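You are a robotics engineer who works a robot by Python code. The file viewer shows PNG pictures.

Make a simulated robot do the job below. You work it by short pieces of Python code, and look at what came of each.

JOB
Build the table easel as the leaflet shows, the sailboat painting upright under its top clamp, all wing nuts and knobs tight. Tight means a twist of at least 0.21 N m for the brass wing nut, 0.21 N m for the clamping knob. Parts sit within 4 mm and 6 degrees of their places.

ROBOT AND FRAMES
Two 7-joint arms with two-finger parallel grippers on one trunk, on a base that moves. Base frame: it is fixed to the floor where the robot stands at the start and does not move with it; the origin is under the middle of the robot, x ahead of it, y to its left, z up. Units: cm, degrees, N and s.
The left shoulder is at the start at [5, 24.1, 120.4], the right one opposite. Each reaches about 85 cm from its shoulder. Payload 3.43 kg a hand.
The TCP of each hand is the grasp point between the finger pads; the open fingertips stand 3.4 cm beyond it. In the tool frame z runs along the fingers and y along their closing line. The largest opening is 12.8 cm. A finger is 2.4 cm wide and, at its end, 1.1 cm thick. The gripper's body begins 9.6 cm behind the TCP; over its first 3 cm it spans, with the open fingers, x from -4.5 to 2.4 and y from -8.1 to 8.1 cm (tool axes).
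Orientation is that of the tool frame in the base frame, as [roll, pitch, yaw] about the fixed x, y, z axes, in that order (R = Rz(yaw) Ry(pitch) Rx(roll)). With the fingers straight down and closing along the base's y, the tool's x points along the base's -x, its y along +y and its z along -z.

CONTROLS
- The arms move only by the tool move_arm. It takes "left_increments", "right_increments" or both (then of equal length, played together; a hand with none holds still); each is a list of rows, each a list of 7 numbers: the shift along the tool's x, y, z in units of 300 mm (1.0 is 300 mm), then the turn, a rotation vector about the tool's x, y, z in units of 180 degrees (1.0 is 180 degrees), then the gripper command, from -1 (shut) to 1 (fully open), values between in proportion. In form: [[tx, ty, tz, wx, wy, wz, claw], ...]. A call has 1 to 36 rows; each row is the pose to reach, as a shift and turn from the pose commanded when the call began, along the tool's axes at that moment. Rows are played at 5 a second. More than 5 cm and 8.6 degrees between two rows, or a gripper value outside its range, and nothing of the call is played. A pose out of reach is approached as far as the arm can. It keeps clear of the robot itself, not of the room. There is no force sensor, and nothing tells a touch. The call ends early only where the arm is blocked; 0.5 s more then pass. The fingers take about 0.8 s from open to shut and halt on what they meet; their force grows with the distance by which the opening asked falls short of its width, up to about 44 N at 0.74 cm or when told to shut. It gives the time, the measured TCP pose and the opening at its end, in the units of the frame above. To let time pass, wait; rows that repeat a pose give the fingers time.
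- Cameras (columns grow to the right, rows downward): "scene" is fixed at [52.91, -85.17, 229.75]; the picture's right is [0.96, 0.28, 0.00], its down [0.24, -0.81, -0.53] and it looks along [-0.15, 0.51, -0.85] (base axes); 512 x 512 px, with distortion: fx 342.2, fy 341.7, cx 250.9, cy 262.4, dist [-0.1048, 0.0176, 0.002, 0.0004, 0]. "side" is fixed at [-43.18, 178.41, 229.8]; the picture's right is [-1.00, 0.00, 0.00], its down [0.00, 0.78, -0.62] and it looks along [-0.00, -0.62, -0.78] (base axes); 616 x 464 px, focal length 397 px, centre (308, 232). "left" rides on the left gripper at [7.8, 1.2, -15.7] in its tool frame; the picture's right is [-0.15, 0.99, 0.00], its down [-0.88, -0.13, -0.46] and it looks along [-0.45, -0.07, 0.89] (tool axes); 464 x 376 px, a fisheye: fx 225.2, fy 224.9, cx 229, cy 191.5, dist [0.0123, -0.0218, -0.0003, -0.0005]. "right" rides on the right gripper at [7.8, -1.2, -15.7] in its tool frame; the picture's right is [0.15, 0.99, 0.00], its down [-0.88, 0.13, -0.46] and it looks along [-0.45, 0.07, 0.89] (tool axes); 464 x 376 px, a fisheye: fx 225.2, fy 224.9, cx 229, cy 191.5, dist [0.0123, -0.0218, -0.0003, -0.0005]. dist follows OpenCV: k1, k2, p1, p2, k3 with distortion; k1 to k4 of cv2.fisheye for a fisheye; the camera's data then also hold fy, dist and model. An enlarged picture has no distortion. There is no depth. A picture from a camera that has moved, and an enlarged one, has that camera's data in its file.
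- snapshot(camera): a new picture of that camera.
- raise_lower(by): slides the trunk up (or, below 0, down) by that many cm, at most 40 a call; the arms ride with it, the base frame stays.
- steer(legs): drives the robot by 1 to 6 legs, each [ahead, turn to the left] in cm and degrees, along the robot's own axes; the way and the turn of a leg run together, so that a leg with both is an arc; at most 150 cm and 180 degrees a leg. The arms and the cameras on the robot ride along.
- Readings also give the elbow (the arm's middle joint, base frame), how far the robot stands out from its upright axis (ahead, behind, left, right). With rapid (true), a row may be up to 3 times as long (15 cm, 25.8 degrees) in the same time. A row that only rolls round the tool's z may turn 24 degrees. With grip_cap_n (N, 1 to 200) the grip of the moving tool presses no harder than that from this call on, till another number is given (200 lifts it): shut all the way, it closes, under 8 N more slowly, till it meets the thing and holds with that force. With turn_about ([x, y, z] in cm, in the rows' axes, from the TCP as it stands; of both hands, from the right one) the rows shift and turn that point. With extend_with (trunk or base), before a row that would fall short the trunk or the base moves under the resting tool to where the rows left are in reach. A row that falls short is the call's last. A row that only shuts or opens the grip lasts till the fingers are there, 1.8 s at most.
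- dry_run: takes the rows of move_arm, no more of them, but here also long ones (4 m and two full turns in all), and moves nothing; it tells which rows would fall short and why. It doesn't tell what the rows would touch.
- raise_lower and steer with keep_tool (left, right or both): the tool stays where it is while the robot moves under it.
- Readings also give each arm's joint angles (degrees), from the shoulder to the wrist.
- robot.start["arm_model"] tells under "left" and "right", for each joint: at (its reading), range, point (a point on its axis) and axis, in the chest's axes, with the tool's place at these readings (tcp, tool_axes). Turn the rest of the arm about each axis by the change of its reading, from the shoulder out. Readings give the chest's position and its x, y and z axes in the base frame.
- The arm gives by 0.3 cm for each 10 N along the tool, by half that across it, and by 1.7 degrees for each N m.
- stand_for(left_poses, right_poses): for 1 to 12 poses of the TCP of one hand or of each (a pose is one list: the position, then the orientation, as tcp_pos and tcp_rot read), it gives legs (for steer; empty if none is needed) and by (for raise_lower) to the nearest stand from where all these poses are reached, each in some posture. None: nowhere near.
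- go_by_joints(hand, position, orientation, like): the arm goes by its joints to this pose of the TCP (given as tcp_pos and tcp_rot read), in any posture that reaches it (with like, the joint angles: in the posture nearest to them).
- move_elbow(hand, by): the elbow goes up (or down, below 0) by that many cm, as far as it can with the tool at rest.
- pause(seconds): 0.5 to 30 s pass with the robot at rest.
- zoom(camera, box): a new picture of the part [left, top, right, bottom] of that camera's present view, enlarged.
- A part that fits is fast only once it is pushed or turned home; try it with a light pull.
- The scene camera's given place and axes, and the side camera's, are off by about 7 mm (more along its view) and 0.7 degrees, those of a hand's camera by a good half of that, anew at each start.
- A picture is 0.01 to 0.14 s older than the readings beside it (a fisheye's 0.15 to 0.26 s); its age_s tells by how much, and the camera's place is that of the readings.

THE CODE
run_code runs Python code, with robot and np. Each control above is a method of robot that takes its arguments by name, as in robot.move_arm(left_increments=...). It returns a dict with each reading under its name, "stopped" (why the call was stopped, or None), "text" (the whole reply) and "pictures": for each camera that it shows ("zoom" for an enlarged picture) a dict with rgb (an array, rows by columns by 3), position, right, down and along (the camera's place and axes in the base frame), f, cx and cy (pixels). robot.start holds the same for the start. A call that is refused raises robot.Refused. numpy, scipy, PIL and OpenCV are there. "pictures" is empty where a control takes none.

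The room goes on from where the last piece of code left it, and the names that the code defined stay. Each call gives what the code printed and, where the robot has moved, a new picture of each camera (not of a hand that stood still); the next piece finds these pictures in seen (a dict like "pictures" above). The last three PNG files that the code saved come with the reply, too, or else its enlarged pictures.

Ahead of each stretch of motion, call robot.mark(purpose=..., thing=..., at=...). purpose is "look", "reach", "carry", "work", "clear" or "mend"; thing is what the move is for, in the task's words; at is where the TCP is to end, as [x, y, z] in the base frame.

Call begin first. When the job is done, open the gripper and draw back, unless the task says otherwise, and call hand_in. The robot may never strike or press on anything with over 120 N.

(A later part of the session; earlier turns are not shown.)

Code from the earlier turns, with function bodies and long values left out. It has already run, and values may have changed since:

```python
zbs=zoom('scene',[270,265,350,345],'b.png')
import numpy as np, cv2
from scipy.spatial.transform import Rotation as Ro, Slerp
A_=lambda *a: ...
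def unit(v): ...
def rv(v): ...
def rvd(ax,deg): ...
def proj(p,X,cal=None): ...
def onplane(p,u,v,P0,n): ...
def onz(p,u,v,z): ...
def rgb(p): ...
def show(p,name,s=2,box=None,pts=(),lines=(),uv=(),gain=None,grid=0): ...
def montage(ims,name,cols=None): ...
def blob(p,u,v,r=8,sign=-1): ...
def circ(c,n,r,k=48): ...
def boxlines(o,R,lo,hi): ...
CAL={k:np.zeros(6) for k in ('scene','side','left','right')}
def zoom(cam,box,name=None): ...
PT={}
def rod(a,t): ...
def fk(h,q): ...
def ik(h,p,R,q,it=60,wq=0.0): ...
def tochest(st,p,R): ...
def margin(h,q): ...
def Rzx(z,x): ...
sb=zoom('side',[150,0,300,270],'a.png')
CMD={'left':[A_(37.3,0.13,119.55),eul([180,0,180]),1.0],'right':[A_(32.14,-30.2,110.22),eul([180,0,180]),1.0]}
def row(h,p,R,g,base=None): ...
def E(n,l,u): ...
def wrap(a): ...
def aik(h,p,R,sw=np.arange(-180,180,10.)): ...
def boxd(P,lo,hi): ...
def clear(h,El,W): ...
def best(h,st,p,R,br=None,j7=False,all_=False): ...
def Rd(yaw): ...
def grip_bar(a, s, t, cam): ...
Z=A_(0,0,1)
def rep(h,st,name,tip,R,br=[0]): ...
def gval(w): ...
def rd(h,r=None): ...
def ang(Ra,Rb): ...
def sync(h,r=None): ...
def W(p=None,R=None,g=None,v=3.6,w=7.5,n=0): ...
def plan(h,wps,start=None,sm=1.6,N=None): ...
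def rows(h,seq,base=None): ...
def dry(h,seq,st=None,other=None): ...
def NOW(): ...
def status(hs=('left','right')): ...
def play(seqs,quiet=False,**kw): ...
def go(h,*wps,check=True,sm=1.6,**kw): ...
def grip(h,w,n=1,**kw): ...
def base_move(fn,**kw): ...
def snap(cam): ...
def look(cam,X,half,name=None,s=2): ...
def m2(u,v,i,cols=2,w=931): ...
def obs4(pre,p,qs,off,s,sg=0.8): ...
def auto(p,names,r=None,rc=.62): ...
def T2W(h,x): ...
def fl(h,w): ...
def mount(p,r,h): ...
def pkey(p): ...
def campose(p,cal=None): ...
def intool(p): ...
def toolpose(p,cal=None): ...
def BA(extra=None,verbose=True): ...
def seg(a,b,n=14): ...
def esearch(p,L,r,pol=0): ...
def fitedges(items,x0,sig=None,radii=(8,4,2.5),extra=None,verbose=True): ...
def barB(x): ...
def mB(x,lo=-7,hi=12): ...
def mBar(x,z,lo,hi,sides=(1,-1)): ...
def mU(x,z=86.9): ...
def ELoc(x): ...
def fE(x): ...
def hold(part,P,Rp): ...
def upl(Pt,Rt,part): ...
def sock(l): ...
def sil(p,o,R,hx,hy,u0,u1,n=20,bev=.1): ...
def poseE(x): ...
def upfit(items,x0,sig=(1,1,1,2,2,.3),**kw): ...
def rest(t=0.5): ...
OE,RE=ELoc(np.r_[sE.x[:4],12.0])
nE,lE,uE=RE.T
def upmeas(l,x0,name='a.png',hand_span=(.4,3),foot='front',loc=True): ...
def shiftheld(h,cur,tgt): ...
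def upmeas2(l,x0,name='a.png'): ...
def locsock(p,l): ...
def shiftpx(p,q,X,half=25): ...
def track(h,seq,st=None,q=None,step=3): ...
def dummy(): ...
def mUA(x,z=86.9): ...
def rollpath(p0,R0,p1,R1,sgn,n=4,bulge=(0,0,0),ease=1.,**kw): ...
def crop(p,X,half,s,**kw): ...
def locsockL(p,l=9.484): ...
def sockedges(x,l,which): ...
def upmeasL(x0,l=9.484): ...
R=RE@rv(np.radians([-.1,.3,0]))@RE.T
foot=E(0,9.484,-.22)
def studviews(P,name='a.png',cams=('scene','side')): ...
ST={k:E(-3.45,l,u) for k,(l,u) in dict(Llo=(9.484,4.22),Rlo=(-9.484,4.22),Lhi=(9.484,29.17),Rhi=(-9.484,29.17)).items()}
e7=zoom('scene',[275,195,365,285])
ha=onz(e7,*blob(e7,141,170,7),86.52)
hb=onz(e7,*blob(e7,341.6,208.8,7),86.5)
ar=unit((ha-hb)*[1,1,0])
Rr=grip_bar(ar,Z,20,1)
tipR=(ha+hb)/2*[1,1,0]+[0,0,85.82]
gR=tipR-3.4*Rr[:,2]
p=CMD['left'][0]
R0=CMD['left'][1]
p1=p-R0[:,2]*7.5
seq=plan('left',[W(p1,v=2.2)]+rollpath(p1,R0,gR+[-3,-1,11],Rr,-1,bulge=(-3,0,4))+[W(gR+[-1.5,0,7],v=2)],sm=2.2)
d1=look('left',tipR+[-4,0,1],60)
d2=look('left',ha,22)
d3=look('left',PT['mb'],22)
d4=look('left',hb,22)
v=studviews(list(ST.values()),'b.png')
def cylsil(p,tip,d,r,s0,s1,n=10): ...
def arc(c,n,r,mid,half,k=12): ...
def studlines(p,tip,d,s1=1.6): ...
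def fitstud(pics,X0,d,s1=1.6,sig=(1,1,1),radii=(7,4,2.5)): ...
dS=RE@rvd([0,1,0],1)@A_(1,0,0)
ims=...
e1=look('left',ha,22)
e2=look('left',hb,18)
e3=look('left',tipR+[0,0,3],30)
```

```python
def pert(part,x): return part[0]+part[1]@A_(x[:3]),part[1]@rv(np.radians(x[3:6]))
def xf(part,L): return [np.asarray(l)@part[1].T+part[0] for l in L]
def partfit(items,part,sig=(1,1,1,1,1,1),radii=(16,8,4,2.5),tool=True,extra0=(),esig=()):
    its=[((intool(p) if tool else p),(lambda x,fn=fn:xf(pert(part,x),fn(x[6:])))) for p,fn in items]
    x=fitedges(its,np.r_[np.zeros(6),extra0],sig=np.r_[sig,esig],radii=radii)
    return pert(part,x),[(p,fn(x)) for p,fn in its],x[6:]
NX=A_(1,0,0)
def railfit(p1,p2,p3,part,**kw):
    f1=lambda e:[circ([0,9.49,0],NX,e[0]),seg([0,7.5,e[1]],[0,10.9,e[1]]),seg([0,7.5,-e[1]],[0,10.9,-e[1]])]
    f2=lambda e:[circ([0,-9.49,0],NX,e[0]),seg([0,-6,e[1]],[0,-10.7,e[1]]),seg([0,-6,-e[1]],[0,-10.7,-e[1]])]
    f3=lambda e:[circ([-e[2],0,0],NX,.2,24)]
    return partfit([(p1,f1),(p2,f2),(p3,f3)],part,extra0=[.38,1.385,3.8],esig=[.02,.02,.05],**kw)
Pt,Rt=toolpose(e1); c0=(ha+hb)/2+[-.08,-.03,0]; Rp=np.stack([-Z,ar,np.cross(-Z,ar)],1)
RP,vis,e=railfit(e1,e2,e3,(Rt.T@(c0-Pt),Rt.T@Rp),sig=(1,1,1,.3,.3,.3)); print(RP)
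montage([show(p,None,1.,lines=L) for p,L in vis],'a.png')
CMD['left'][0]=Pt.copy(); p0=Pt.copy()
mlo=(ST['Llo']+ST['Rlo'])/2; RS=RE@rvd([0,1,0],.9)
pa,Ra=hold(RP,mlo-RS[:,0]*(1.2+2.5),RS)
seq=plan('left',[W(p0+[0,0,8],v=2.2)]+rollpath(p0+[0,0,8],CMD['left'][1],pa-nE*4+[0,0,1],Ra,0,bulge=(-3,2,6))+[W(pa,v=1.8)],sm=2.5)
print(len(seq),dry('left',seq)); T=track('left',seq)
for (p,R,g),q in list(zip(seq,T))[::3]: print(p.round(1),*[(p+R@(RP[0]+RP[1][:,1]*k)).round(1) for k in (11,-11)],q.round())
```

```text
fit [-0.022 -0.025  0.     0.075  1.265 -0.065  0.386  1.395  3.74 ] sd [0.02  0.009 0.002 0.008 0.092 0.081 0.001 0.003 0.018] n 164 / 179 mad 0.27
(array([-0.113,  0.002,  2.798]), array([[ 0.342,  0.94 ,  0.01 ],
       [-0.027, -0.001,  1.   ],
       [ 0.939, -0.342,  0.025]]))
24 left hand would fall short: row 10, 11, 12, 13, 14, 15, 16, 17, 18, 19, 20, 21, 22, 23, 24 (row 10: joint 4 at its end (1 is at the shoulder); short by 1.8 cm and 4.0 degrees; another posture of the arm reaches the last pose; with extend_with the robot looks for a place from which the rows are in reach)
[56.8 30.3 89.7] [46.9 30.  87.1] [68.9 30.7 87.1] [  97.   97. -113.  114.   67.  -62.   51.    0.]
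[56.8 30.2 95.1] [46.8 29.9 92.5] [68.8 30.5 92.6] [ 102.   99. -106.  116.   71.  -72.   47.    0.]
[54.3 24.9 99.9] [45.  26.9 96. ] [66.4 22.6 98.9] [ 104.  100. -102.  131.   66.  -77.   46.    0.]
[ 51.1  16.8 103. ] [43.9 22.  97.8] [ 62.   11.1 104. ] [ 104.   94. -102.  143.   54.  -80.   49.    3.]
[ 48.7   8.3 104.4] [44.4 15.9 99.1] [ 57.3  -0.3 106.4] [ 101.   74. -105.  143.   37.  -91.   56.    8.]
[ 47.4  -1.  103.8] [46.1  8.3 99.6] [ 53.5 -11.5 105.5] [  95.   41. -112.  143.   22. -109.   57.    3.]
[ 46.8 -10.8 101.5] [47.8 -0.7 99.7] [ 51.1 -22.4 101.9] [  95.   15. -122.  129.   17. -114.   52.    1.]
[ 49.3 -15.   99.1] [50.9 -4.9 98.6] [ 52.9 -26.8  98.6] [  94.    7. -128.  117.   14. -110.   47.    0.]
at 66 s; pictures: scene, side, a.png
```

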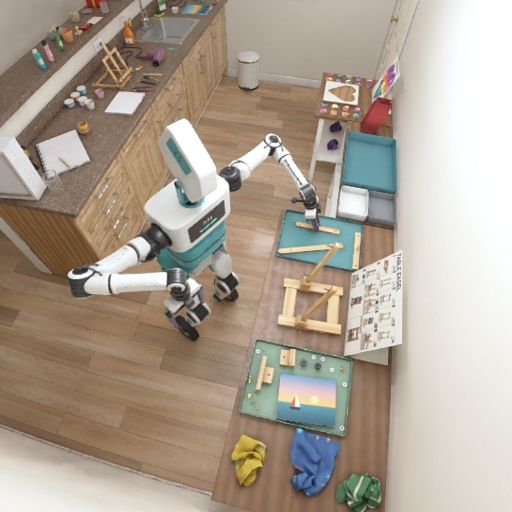

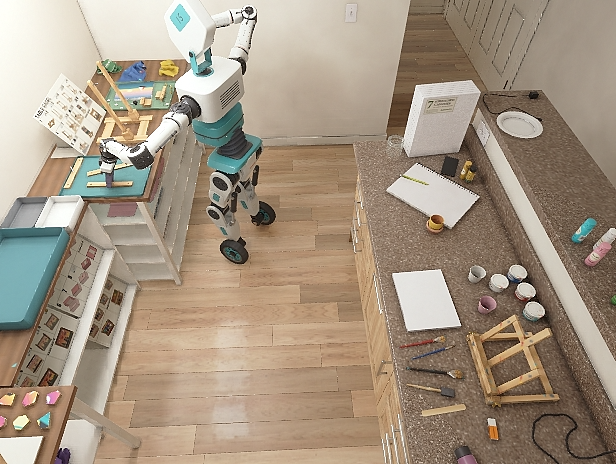

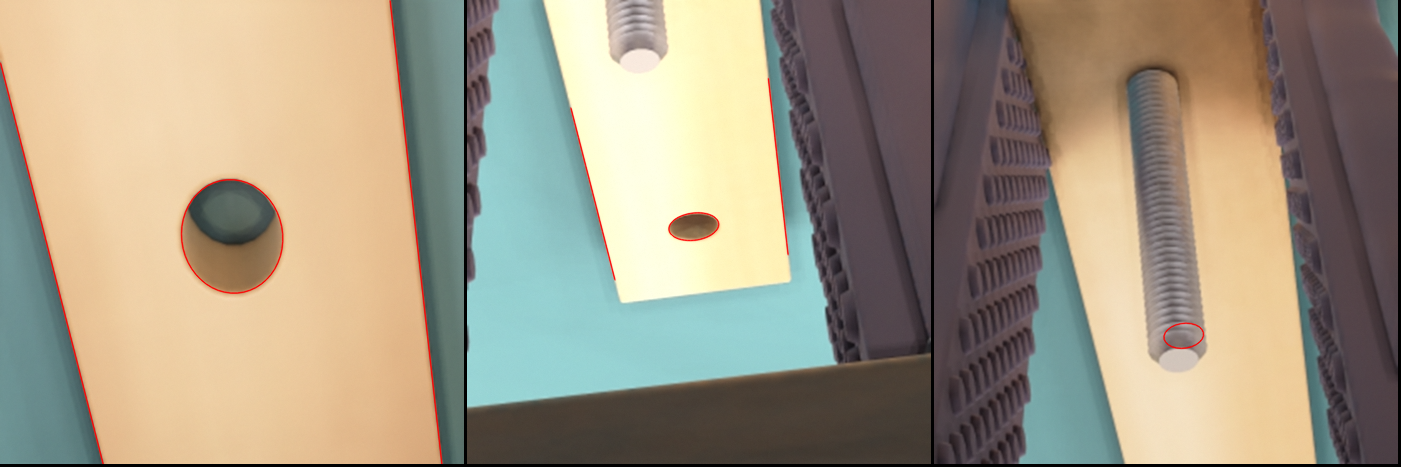

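```python
def railfit(p1,p2,p3,part,sl=4.02,**kw):
    f1=lambda e:[circ([0,9.49,0],NX,e[0]),seg([0,7.5,e[1]],[0,10.9,e[1]]),seg([0,7.5,-e[1]],[0,10.9,-e[1]])]
    f2=lambda e:[circ([0,-9.49,0],NX,e[0]),seg([0,-6,e[1]],[0,-10.7,e[1]]),seg([0,-6,-e[1]],[0,-10.7,-e[1]])]
    f3=lambda e:[circ([-e[2],0,0],NX,.2,24)]
    return partfit([(p1,f1),(p2,f2),(p3,f3)],part,extra0=[.385,1.395,sl],esig=[.02,.02,.05],**kw)
RP,vis,e=railfit(e1,e2,e3,pert(RP,[0,0,0,0,-1.25,0]),sig=(1,1,1,.3,.3,.3),radii=(8,4,2.5)); print(RP)
montage([show(p,None,1.,lines=L) for p,L in vis],'a.png')
pa,Ra=hold(RP,mlo-RS[:,0]*(1.2+2.5),RS)
seq=plan('left',[W(p0+[0,0,7],v=2.2)]+rollpath(p0+[0,0,7],CMD['left'][1],pa-nE*2.5+[0,0,.5],Ra,0,n=6,ease=2.2,bulge=(-1,0,4))+[W(pa,v=1.5)],sm=2.5)
print(len(seq),dry('left',seq)); T=track('left',seq)
for (p,R,g),q in list(zip(seq,T))[::2]: print(p.round(1),*[(RE.T@(p+R@(RP[0]+RP[1][:,1]*k)-OE)).round(1) for k in (11,-11)],[(RE.T@(p+R@[-2,k,-9.6]-OE)).round() for k in(8,-8)],q.round())
```

```text
fit [-0.009  0.004 -0.002  0.004  0.121  0.029  0.385  1.395  4.031] sd [0.02  0.009 0.002 0.009 0.065 0.081 0.001 0.003 0.017] n 173 / 179 mad 0.32
(array([-0.113, -0.   ,  2.788]), array([[ 0.342,  0.94 ,  0.004],
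       [-0.007, -0.001,  1.   ],
       [ 0.94 , -0.342,  0.006]]))
24 every row is in reach
[56.8 30.3 89.6] [-6.9 46.1 -6.7] [14.6 44.8 -2.1] [array([-1., 54.,  7.]), array([-2., 38.,  7.])] [  97.   97. -113.  114.   67.  -62.   51.    0.]
[56.8 30.3 92.8] [-7.5 46.1 -3.6] [13.9 44.8  1. ] [array([-1., 54., 10.]), array([-2., 38., 10.])] [ 100.   99. -109.  115.   70.  -68.   48.    0.]
[56.3 28.2 96.5] [-8.9 44.9 -0.2] [12.4 42.   4.4] [array([-2., 51., 14.]), array([-4., 36., 13.])] [ 103.   98. -105.  119.   72.  -75.   46.    0.]
[54.8 22.3 98.7] [-10.7  41.3   1.7] [ 9.4 33.9  6.3] [array([-4., 45., 17.]), array([-9., 30., 14.])] [ 104.   91. -103.  126.   71.  -80.   46.    0.]
[ 53.3  15.8 100.4] [-11.8  37.2   2.9] [ 5.9 25.2  7.7] [array([-5., 37., 19.]), array([-13.,  24.,  14.])] [ 105.   82. -102.  131.   69.  -83.   46.    0.]
[ 51.9   9.6 101.5] [-12.1  32.9   3.7] [ 2.4 17.1  8.5] [array([-8., 30., 20.]), array([-17.,  19.,  13.])] [ 105.   71. -103.  136.   63.  -85.   48.    0.]
[ 50.9   3.8 101.9] [-11.6  28.5   4. ] [-0.9  9.9  8.8] [array([-10.,  23.,  20.]), array([-20.,  15.,  10.])] [ 103.   59. -104.  138.   55.  -88.   50.    0.]
[ 50.   -1.5 101.7] [-10.9  24.    4.1] [-3.8  3.6  8.4] [array([-13.,  17.,  20.]), array([-22.,  12.,   7.])] [ 101.   45. -108.  137.   44.  -93.   52.    0.]
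[ 49.3  -6.4 101.1] [-10.1  19.5   4.3] [-6.2 -1.9  7.5] [array([-16.,  12.,  18.]), array([-23.,   8.,   4.])] [  99.   31. -114.  134.   32.  -99.   52.    0.]
[ 48.7 -10.9 100.3] [-9.6 15.2  4.6] [-8.1 -6.7  6.3] [array([-19.,   7.,  16.]), array([-23.,   5.,   0.])] [  97.   18. -121.  127.   23. -106.   51.    0.]
[ 48.8 -14.3  99.5] [-9.  11.7  4.8] [ -8.7 -10.3   5.1] [array([-21.,   3.,  13.]), array([-22.,   3.,  -3.])] [  95.    9. -127.  120.   17. -109.   49.    0.]
[ 50.3 -14.9  98.7] [-7.3 11.   4.5] [ -7.3 -11.    4.5] [array([-20.,   2.,  13.]), array([-20.,   2.,  -3.])] [  95.    8. -129.  116.   14. -107.   48.    0.]
at 66 s; pictures: scene, side, a.png
```

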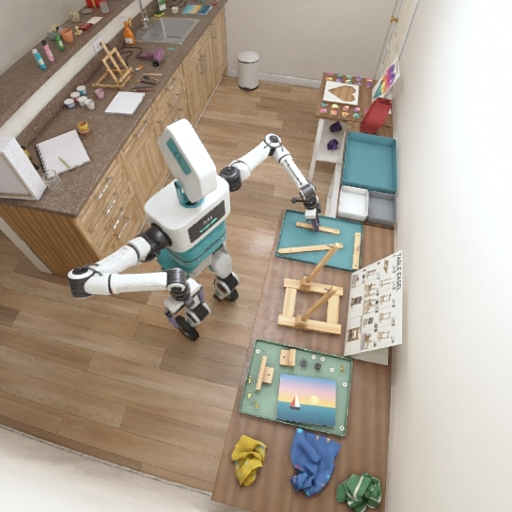

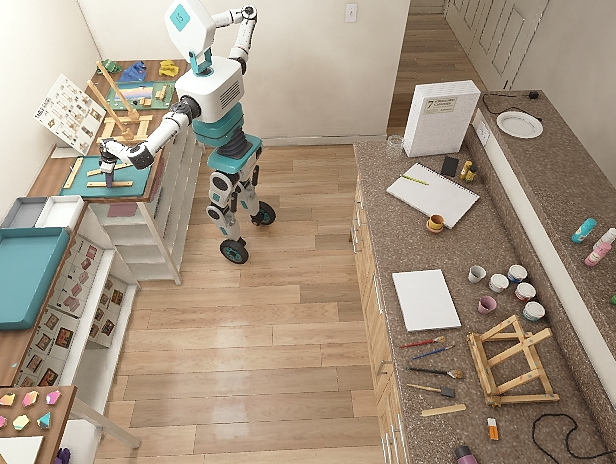

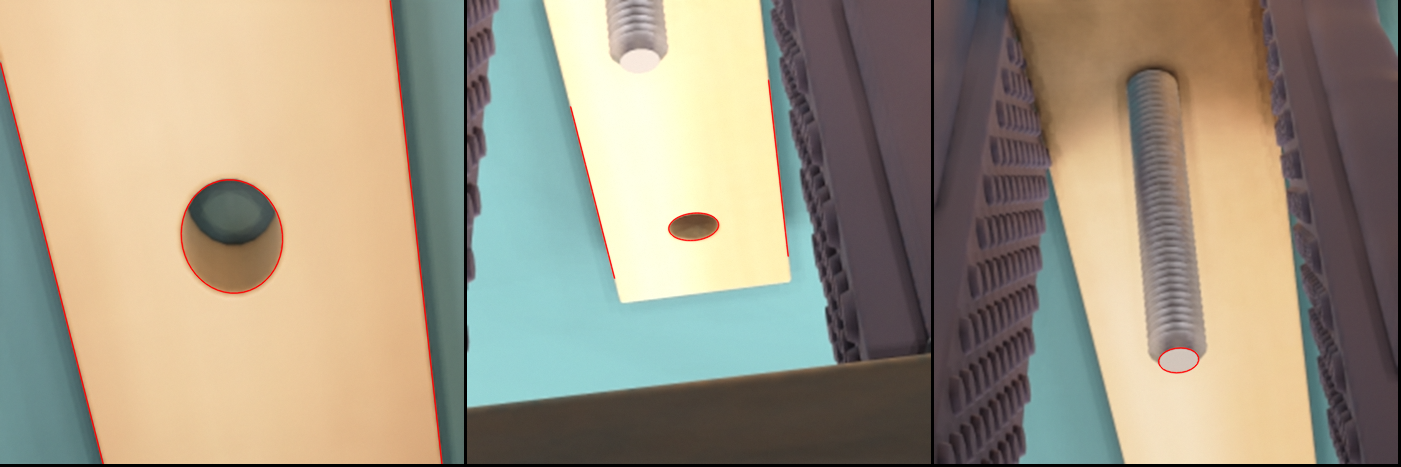

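```python
def rollpath(p0,R0,p1,R1,sgn,n=6,bulge=(0,0,0),ease=1.,rease=1.,**kw):
    ax=np.cross(R0[:,2],R1[:,2]); th=np.arctan2(np.linalg.norm(ax),R0[:,2]@R1[:,2]); ax=unit(ax) if th>1e-6 else Z
    M=(rv(ax*th)@R0).T@R1; ro=np.degrees(np.arctan2(M[1,0],M[0,0]))
    if sgn and np.sign(ro)!=sgn: ro+=360*sgn
    return [W(A_(p0)+(A_(p1)-p0)*t+A_(bulge)*np.sin(np.pi*t),rv(ax*th*t**ease)@R0@rvd(Z,ro*(1-(1-t)**rease)),**kw) for t in np.linspace(0,1,n+1)[1:]]
def gap(seq,part,pts,gripper=True):
    """least distance in front of the easel's face (n) for points that are within its width"""
    worst=(-99,)
    G=np.array([[x,y,z] for x in(-4.5,2.4) for y in(-8.1,0,8.1) for z in(-9.6,-14)]+[[9.5,0,-15.7],[0,0,3.4],[0,2.5,3.4],[0,-2.5,3.4]])
    for i,(p,R,g) in enumerate(seq):
        Q=np.vstack([G]+([A_(pts)@part[1].T+part[0]] if part else [])); Q=(Q@R.T+p-OE)@RE
        m=(np.abs(Q[:,1])<13)&(Q[:,2]<35)
        if m.any() and i<len(seq)-3 and Q[m,0].max()>worst[0]: worst=(Q[m,0].max().round(1),i,Q[m][Q[m,0].argmax()].round(1))
    return worst
railpts=[[1.2,l,0] for l in np.linspace(-11,11,9)]
seq=plan('left',[W(p0+[0,0,7],v=2.2)]+rollpath(p0+[0,0,7],CMD['left'][1],pa-nE*2.5+[0,0,.5],Ra,0,ease=2.2,rease=2.2,bulge=(-2,0,4))+[W(pa,v=1.5)],sm=2.5)
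t=dry('left',seq); gp=gap(seq,RP,railpts); print(len(seq),t,gp)
if 'every row' in t and gp[0]<-4:
    robot.mark(purpose='carry',thing='cross rail',at=[float(v) for v in pa+nE*5])
    play({'left':seq}); rest()
    g1=look('left',ST['Llo'],22); g2=look('left',E(-2,9.5,0),25); g3=look('left',E(-2,-9.5,0),16)
    c1=look('scene',ST['Llo']-nE*2,18); c2=look('scene',ST['Rlo']-nE*2,18); c3=look('side',ST['Llo']-nE*2,14); c4=look('side',ST['Rlo']-nE*2,14)
    Pt,Rt=toolpose(g1); cur=(Pt+Rt@RP[0],Rt@RP[1]); print(RE.T@(cur[0]-mlo),np.degrees(Ro.from_matrix(RS.T@cur[1]).as_rotvec()))
    def raillines(c): return boxlines(*c,[0,-11.2,-1.395],[1.2,11.2,1.395])+xf(c,[circ([0,l,0],NX,.385) for l in(9.49,-9.49)])
    L=raillines(cur)+sock(9.484)+sock(-9.484)
    montage([show(p,None,1.,lines=L,pts=[ST['Llo'],ST['Rlo']]) for p in (g1,g2,g3,c1,c2,c3,c4)],'a.png',3)
```

```text
26 every row is in reach (np.float64(-3.1), 15, array([-3.1, 11. ,  4.6]))
at 66 s; pictures: scene, side
```

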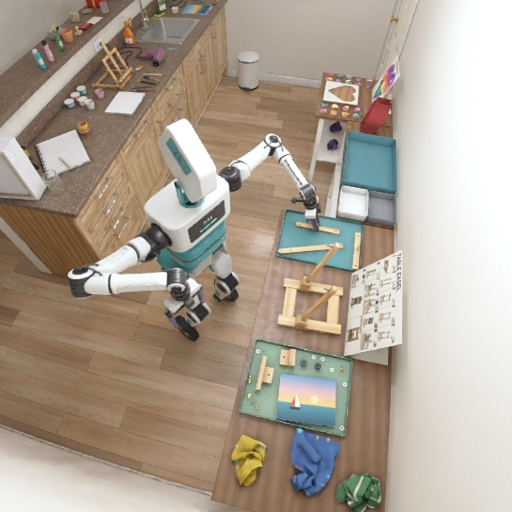

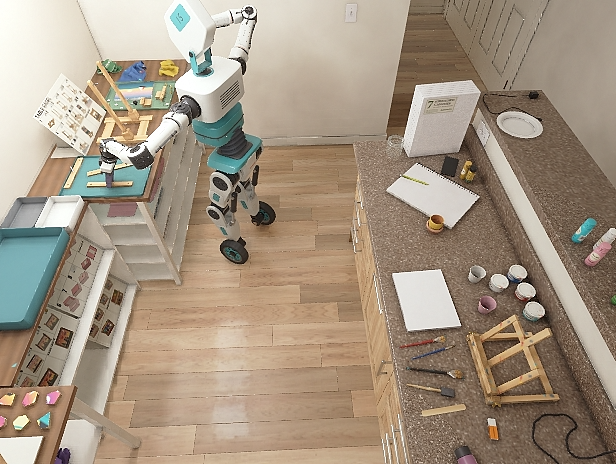

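```python
cands=[]
for ease in (2,3,4):
  for rease in (2.2,3.5):
    for bx in (-2,-4,-6):
      for bz in (5,):
        sq=plan('left',[W(p0+[0,0,7],v=2.2)]+rollpath(p0+[0,0,7],CMD['left'][1],pa-nE*2.5+[0,0,.5],Ra,0,n=8,ease=ease,rease=rease,bulge=(bx,0,bz))+[W(pa,v=1.5)],sm=2.5)
        T=track('left',sq); cands.append((gap(sq,RP,railpts)[0],T[:,3].max().round(),T[:,5].min().round(),T[:,7].max().round(1),len(sq),ease,rease,bx,bz,sq)); print(cands[-1][:-1])
dummy()
```

```text
(np.float64(-2.4), np.float64(141.0), np.float64(-110.0), np.float64(0.0), 25, 2, 2.2, -2, 5)
(np.float64(-4.3), np.float64(143.0), np.float64(-110.0), np.float64(0.5), 25, 2, 2.2, -4, 5)
(np.float64(-7.6), np.float64(143.0), np.float64(-110.0), np.float64(2.6), 25, 2, 2.2, -6, 5)
(np.float64(-3.8), np.float64(141.0), np.float64(-110.0), np.float64(0.0), 27, 2, 3.5, -2, 5)
(np.float64(-6.9), np.float64(143.0), np.float64(-110.0), np.float64(0.5), 27, 2, 3.5, -4, 5)
(np.float64(-7.9), np.float64(143.0), np.float64(-111.0), np.float64(2.6), 27, 2, 3.5, -6, 5)
(np.float64(-2.8), np.float64(135.0), np.float64(-109.0), np.float64(0.0), 26, 3, 2.2, -2, 5)
(np.float64(-4.7), np.float64(138.0), np.float64(-109.0), np.float64(0.0), 26, 3, 2.2, -4, 5)
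(np.float64(-7.8), np.float64(141.0), np.float64(-109.0), np.float64(0.0), 26, 3, 2.2, -6, 5)
(np.float64(-4.3), np.float64(135.0), np.float64(-110.0), np.float64(0.0), 28, 3, 3.5, -2, 5)
(np.float64(-7.3), np.float64(138.0), np.float64(-110.0), np.float64(0.0), 28, 3, 3.5, -4, 5)
(np.float64(-7.8), np.float64(141.0), np.float64(-110.0), np.float64(0.0), 28, 3, 3.5, -6, 5)
(np.float64(-4.4), np.float64(131.0), np.float64(-109.0), np.float64(0.0), 27, 4, 2.2, -2, 5)
(np.float64(-6.2), np.float64(135.0), np.float64(-109.0), np.float64(0.0), 27, 4, 2.2, -4, 5)
(np.float64(-7.8), np.float64(138.0), np.float64(-109.0), np.float64(0.0), 27, 4, 2.2, -6, 5)
(np.float64(-5.7), np.float64(132.0), np.float64(-109.0), np.float64(0.0), 29, 4, 3.5, -2, 5)
(np.float64(-7.5), np.float64(135.0), np.float64(-109.0), np.float64(0.0), 29, 4, 3.5, -4, 5)
(np.float64(-7.8), np.float64(138.0), np.float64(-109.0), np.float64(0.0), 29, 4, 3.5, -6, 5)
at 66 s; pictures: a.png
```

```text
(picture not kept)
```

```python
seq=cands[16][-1]; t=dry('left',seq); print(t); assert 'every row' in t
robot.mark(purpose='carry',thing='cross rail',at=[float(v) for v in pa+nE*5])
play({'left':seq}); rest()
g1=look('left',ST['Llo'],22); g2=look('left',E(-2,9.5,0),25); g3=look('left',E(-2,-9.5,0),16)
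c1=look('scene',ST['Llo']-nE*2,18); c2=look('scene',ST['Rlo']-nE*2,18); c3=look('side',ST['Llo']-nE*2,14); c4=look('side',ST['Rlo']-nE*2,14)
Pt,Rt=toolpose(g1); cur=(Pt+Rt@RP[0],Rt@RP[1]); print(RS.T@(cur[0]-mlo),np.degrees(Ro.from_matrix(RS.T@cur[1]).as_rotvec()))
def raillines(c): return boxlines(*c,[0,-11.2,-1.395],[1.2,11.2,1.395])+xf(c,[circ([0,l,0],NX,.385) for l in(9.49,-9.49)])
L=raillines(cur)+sock(9.484)+sock(-9.484)
montage([show(p,None,464/p['rgb'].shape[1],lines=L,pts=[ST['Llo'],ST['Rlo']]) for p in (g1,g2,g3,c1,c2,c3,c4)],'a.png',4)
```

```text
every row is in reach
left t 72.4 pos [ 50.9  -14.88  98.54] err(tool) [0.084 0.061 0.256] [ 0.11 -0.01 -0.02] w 2.66 q [  93   11 -127  116   12 -106   45] chest z 120.26
[-3.593  0.059  0.063] [ 0.076  0.014 -0.153]
at 73 s; pictures: scene, left, side, a.png
```

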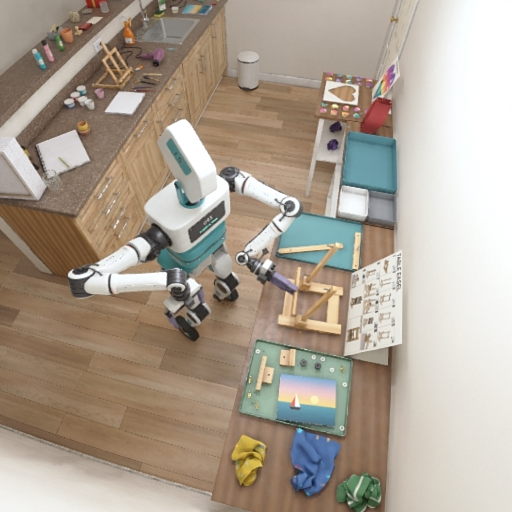

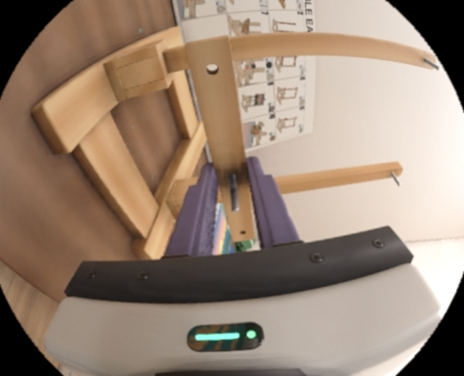

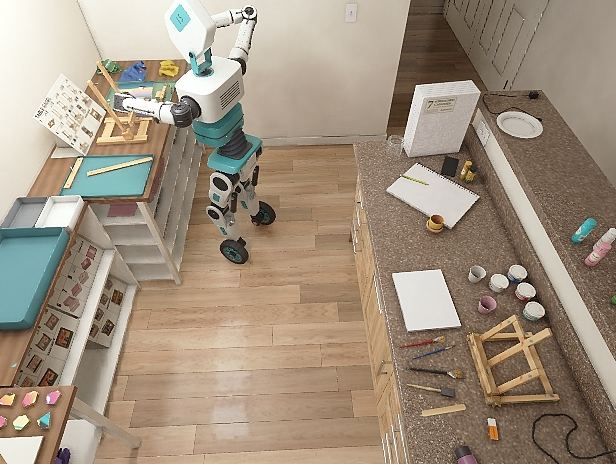

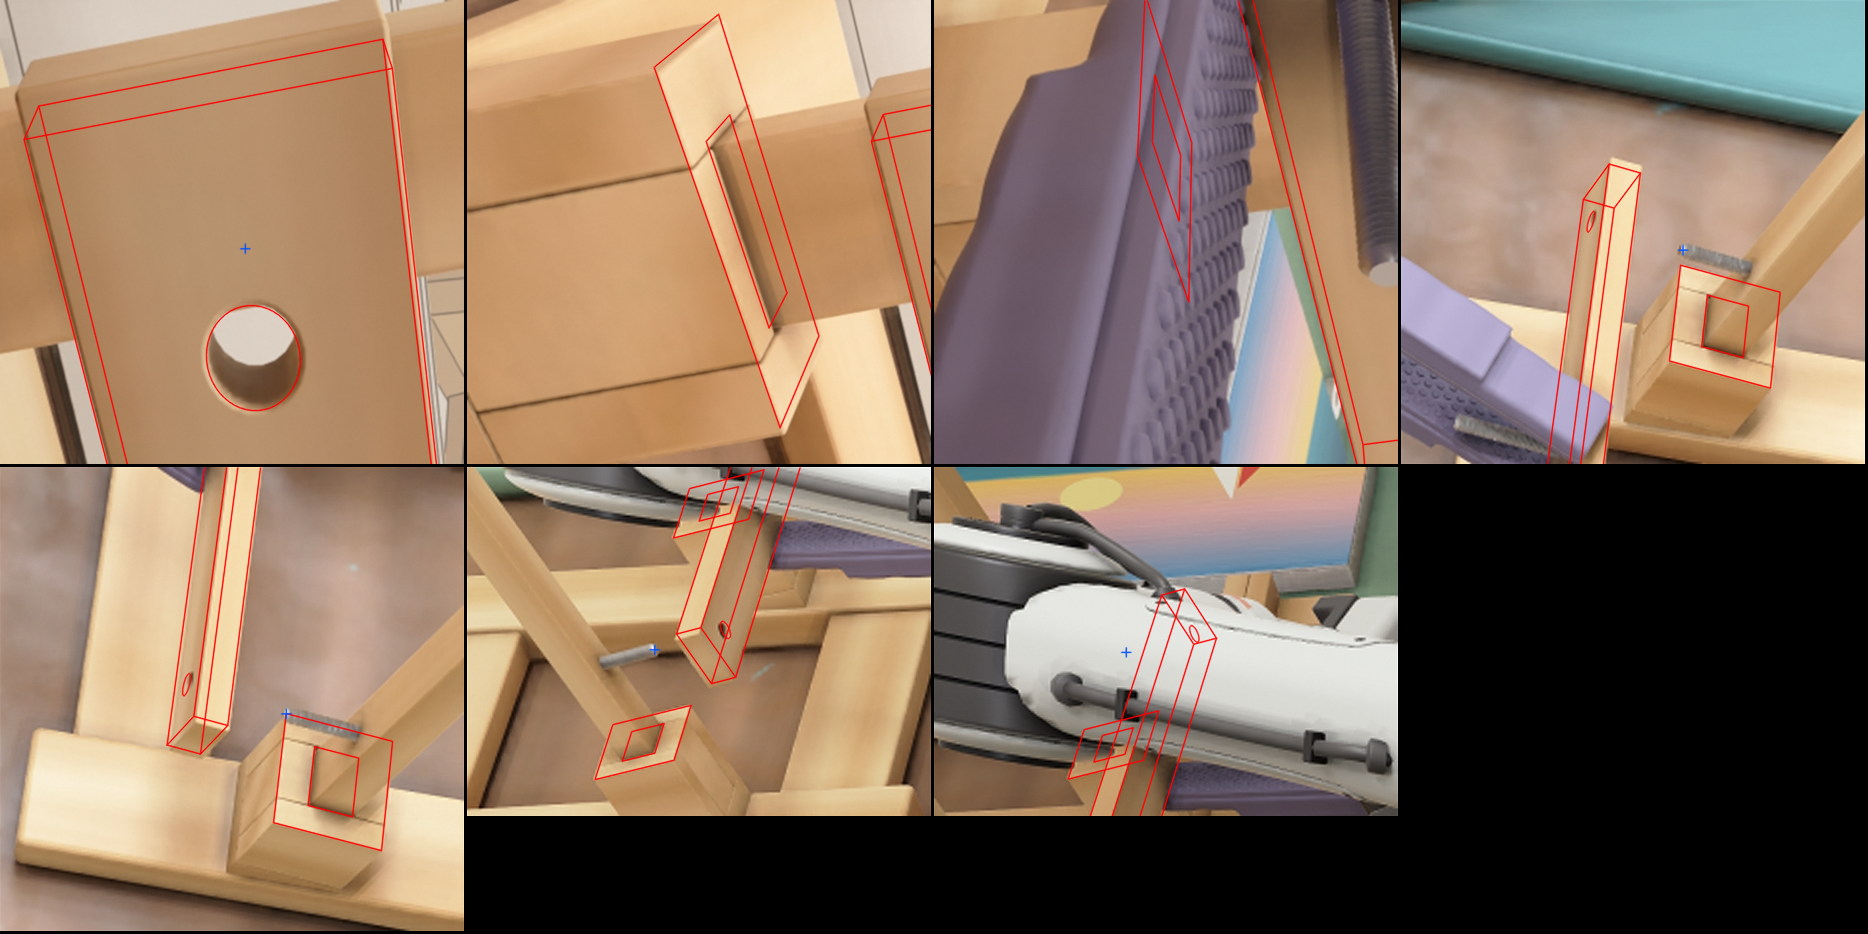

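```python
def locate(items,sig=(.1,.1,.1,.07,.07,.07),radii=(14,7,3.5,2.5),verbose=True):
    """hand pose correction from edges of known fixed things; items: (picture, [world polylines])"""
    p0=items[0][0]; campose(p0); k=p0['_k']; CAL[k]=np.zeros(6); o=A_(p0['position'])
    def mk(Ls):
        return lambda x:[(np.asarray(l)-o-x[:3])@rv(np.radians(x[3:]))+o for l in Ls]
    x=fitedges([(p,mk(Ls)) for p,Ls in items],np.zeros(6),sig=A_(sig)/4,radii=radii,verbose=verbose); CAL[k]=np.r_[x[:3],np.radians(x[3:])]; return x
def sockfront(l):
    P=lambda a,b,c=0:E(a+.02,l+b,c)
    return [seg(P(-1.977,-1.8),P(-1.977,1.8)),seg(P(-1.977,1.11,-.3),P(-1.977,1.11,-3)),seg(P(-1.977,-2.072,-.3),P(-1.977,-2.072,-3)),seg(P(-1.7,2.072),P(1.7,2.072))]
def railmeas(side,cur0,name='a.png'):
    SL,SR=ST['L'+side],ST['R'+side]; hl=cur0[0]+cur0[1][:,1]*9.49; hr=cur0[0]-cur0[1][:,1]*9.49
    c1=look('scene',hl,14); c2=look('scene',hr,14); c3=look('side',hl,11); c4=look('side',hr,11)
    a1=look('left',hl,22); a2=look('left',hr,16)
    oth='hi' if side=='lo' else 'lo'
    b=[look('left',ST[k+oth],14) for k in 'LR']; items=[(p,studlines(p,ST[k+oth],dS)) for p,k in zip(b,'LR')]
    s_=look('left',E(-2,9.5,-1),25); items.append((s_,[sockfront(9.484)[i] for i in ((0,2,3) if side=='lo' else (0,3))]))
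    locate(items)
    Pt,Rt=toolpose(a1); cur=(Pt+Rt@RP[0],Rt@RP[1])
    print('by hand cam',RS.T@(cur[0]-(SL+SR)/2),np.degrees(Ro.from_matrix(RS.T@cur[1]).as_rotvec()))
    return cur,(c1,c2,c3,c4,a1,a2),items
def rep_(cur,side):
    for k,l in (('L',9.49),('R',-9.49)): print(k,'hole back - stud tip',RS.T@(cur[0]+cur[1]@[1.2,l,0]-ST[k+side]))
p,R=shiftheld('left',cur,(mlo-RS[:,0]*1.5,RS)); R=CMD['left'][1]; p=CMD['left'][0]+(mlo-RS[:,0]*1.5-cur[0])
go('left',W(p,R,v=.7)); rest()
cur,pp,items=railmeas('lo',(mlo-RS[:,0]*1.5,RS)); rep_(cur,'lo')
def railshow(cur,pp,items,side):
    L=xf(cur,[circ([0,l,0],NX,.385) for l in(9.49,-9.49)])+boxlines(*cur,[0,-11.5,-1.395],[1.2,11.5,1.395]); hl,hr=[cur[0]+cur[1][:,1]*l for l in(9.49,-9.49)]
    montage([crop(p,X,75,3,lines=L,pts=[ST['L'+side],ST['R'+side]]) for p,X in zip(pp[:4],(hl,hr,hl,hr))]+[show(pp[4],None,.97,lines=L,pts=[ST['L'+side]])]+[show(p,None,.97,lines=Ls) for p,Ls in items],'a.png',4)
railshow(cur,pp,items,'lo')
```

```text
left t 74.1 pos [ 52.7  -14.64  98.1 ] err(tool) [ 0.136  0.102 -0.004] [ 0.11 -0.01 -0.02] w 2.66 q [  93   12 -128  114   10 -103   45] chest z 120.26
fit [ 0.042  0.037 -0.121  0.014 -0.155  0.   ] sd [0.011 0.009 0.022 0.013 0.042 0.024] n 73 / 94 mad 0.34
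by hand cam [-1.531 -0.02  -0.034] [ 0.004 -0.2   -0.077]
L hole back - stud tip [-0.332 -0.032 -0.02 ]
R hole back - stud tip [-0.33  -0.012 -0.039]
at 75 s; pictures: scene, left, side, a.png
```

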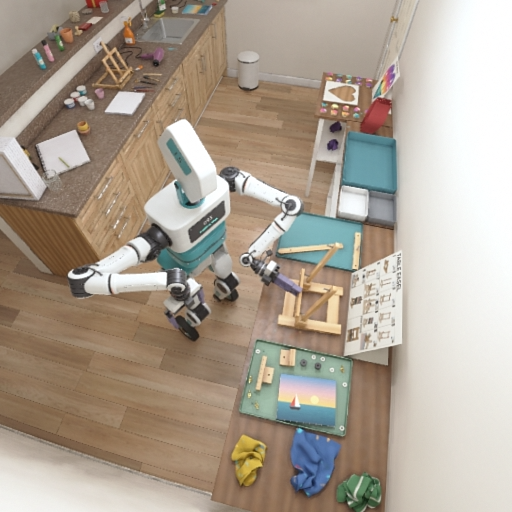

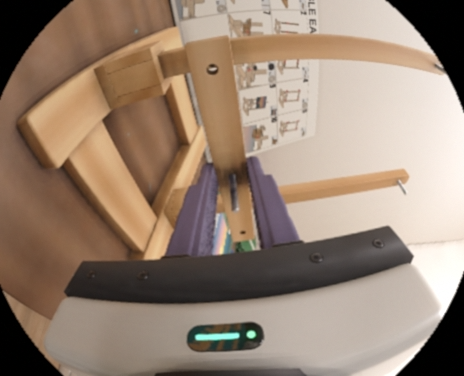

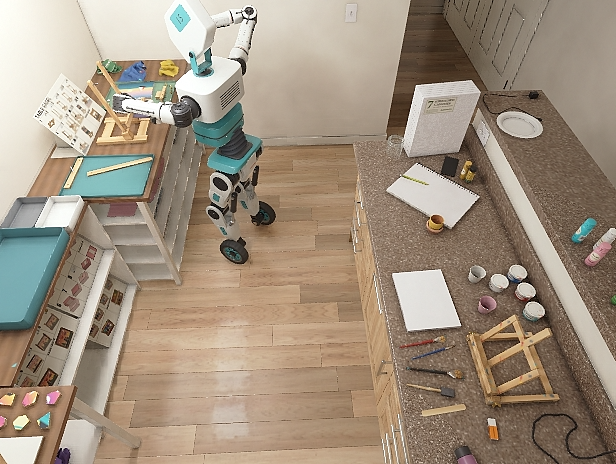

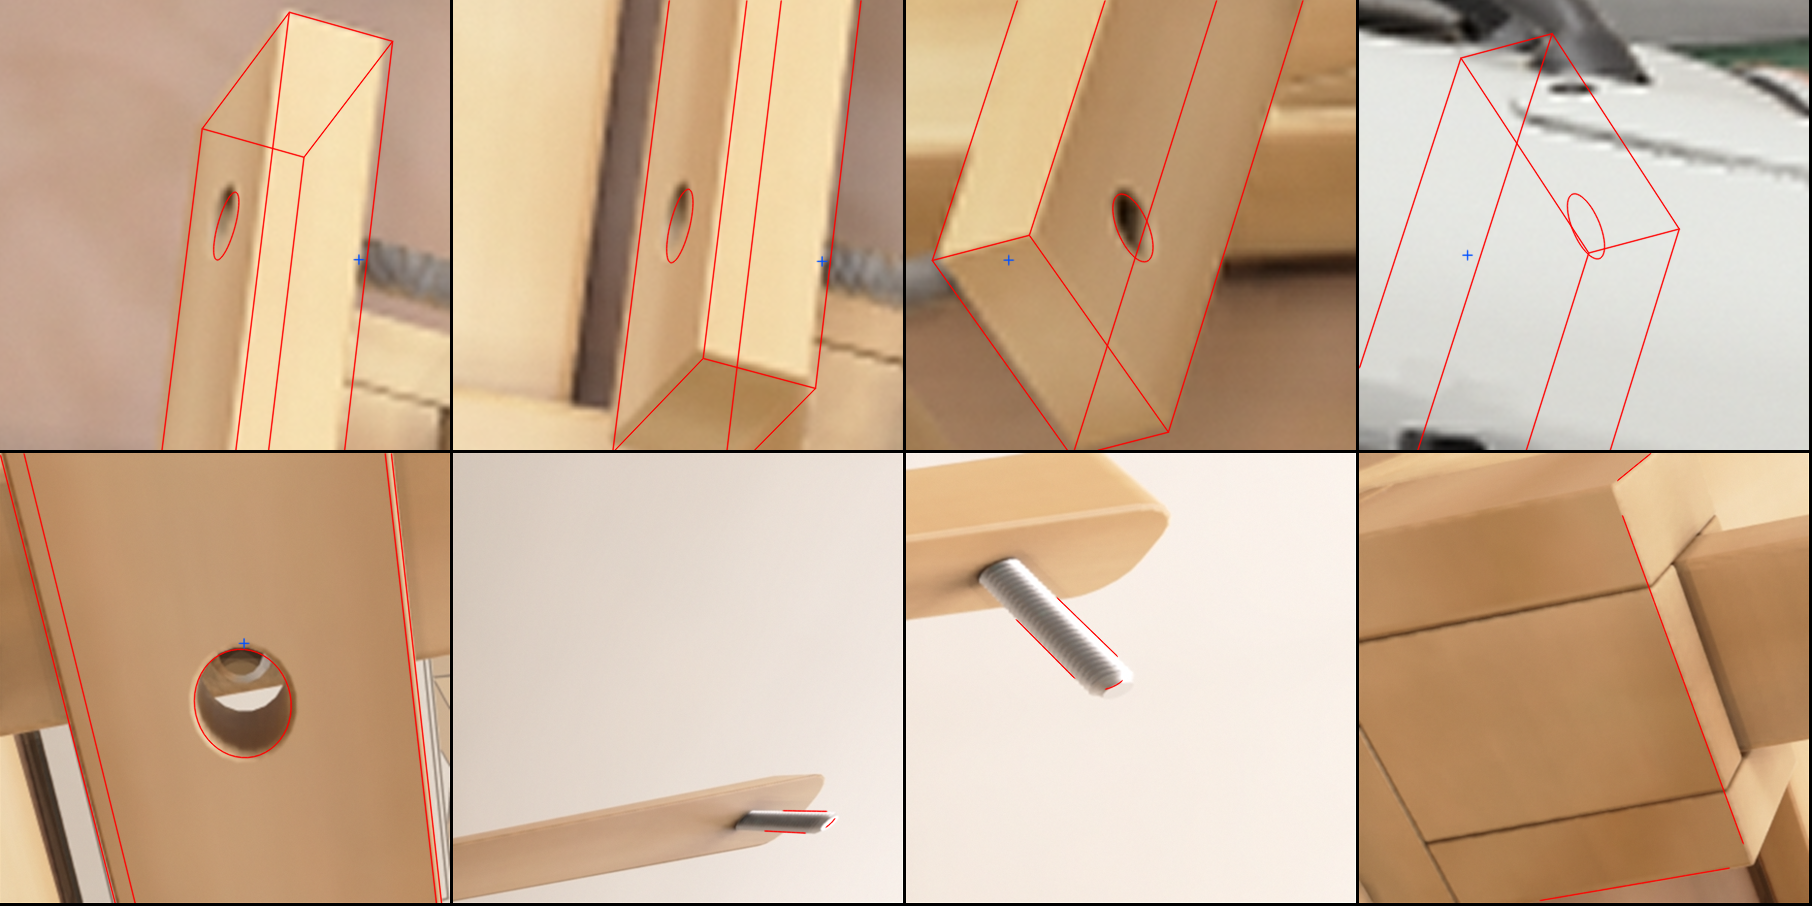

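```python
REF={}
def baseref():
    REF['s']=zoom('scene',[272,268,350,346])
def basechk():
    b=zoom('scene',[272,268,350,346]); a=REF['s']; out=[]
    for X in BC:
        d,cc=shiftpx(a,b,X,14); u,v=proj(a,X); out.append(((onz(a,u+d[0],v+d[1],X[2])-X)[:2].round(3),cc))
    print('base shift',out); return out
BC=[onz(zbs,450,382,87.3),onz(zbs,463,144,87.3)]
baseref()
go('left',W(CMD['left'][0]+RS@[.1,-.03,0],v=.15),W(CMD['left'][0]+RS@[1.1,-.03,0],v=.3),sm=.8); rest()
basechk()
a1=look('left',ST['Llo'],22); c2=look('scene',ST['Rlo'],14); c1=look('scene',ST['Llo'],14)
montage([show(a1,None,1.),crop(c1,ST['Llo'],77,3),crop(c2,ST['Rlo'],77,3)],'a.png')
```

```text
left t 75.8 pos [ 53.66 -14.48  97.79] err(tool) [ 0.205  0.017 -0.119] [ 0.11 -0.1   0.  ] w 2.66 q [  94   13 -129  113   10 -101   46] chest z 119.87
base shift [(array([-0.001,  0.001]), 1.0), (array([-0.001,  0.001]), 1.0)]
at 76 s; pictures: scene, left, side, a.png
```

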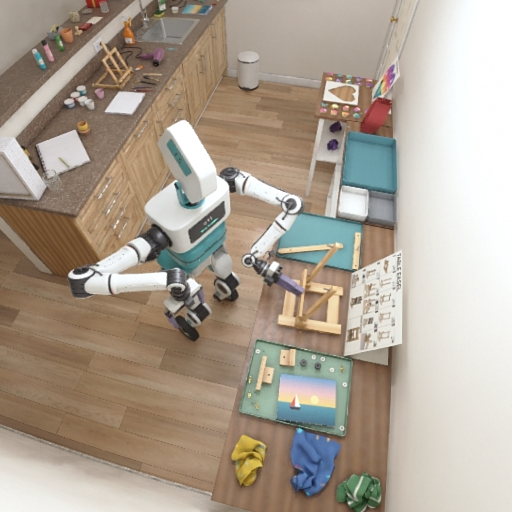

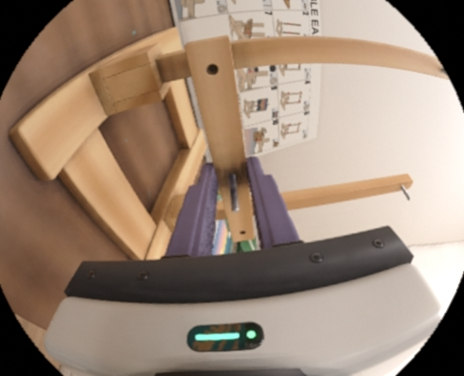

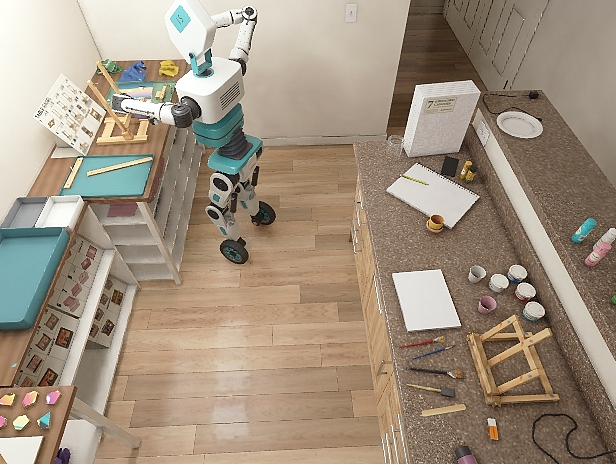

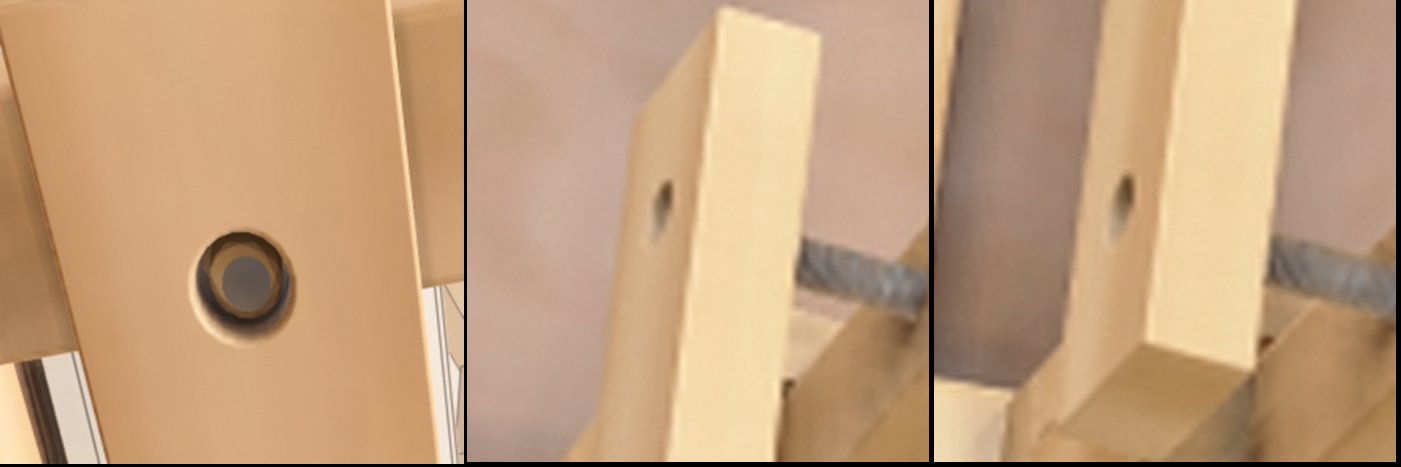

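```python
go('left',W(CMD['left'][0]+RS@[.5,-.05,0.01],v=.3),W(CMD['left'][0]+RS@[1.95,-.05,0.01],v=.4),sm=.8); rest()
basechk()
a1=look('left',ST['Llo'],22); c2=look('scene',ST['Rlo']+nE*2,14); c1=look('scene',ST['Llo']+nE*2,14)
t1=zoom('scene',[335,222,375,282]); 
montage([show(a1,None,1.),crop(c1,ST['Llo']+nE*2,77,3),crop(c2,ST['Rlo']+nE*2,77,3),show(t1,None,.9)],'a.png')
for q in ((290,378),(318,433),(293,270),(235,160)): print(onplane(dict(sb,cam='side'),*q,[0,17,0],A_(0,1,0)))
```

```text
left t 78.0 pos [ 55.62 -14.43  97.36] err(tool) [ 0.153  0.024 -0.044] [ 0.11 -0.1   0.  ] w 2.66 q [  94   14 -130  111    9  -97   45] chest z 119.87
base shift [(array([-0.001, -0.   ]), 1.0), (array([-0.002,  0.001]), 1.0)]
[14.122 17.    42.302]
[ 9.093 17.     8.456]
[ 3.984 17.    92.751]
[ 12.501  17.    129.987]
at 78 s; pictures: scene, left, side, a.png
```

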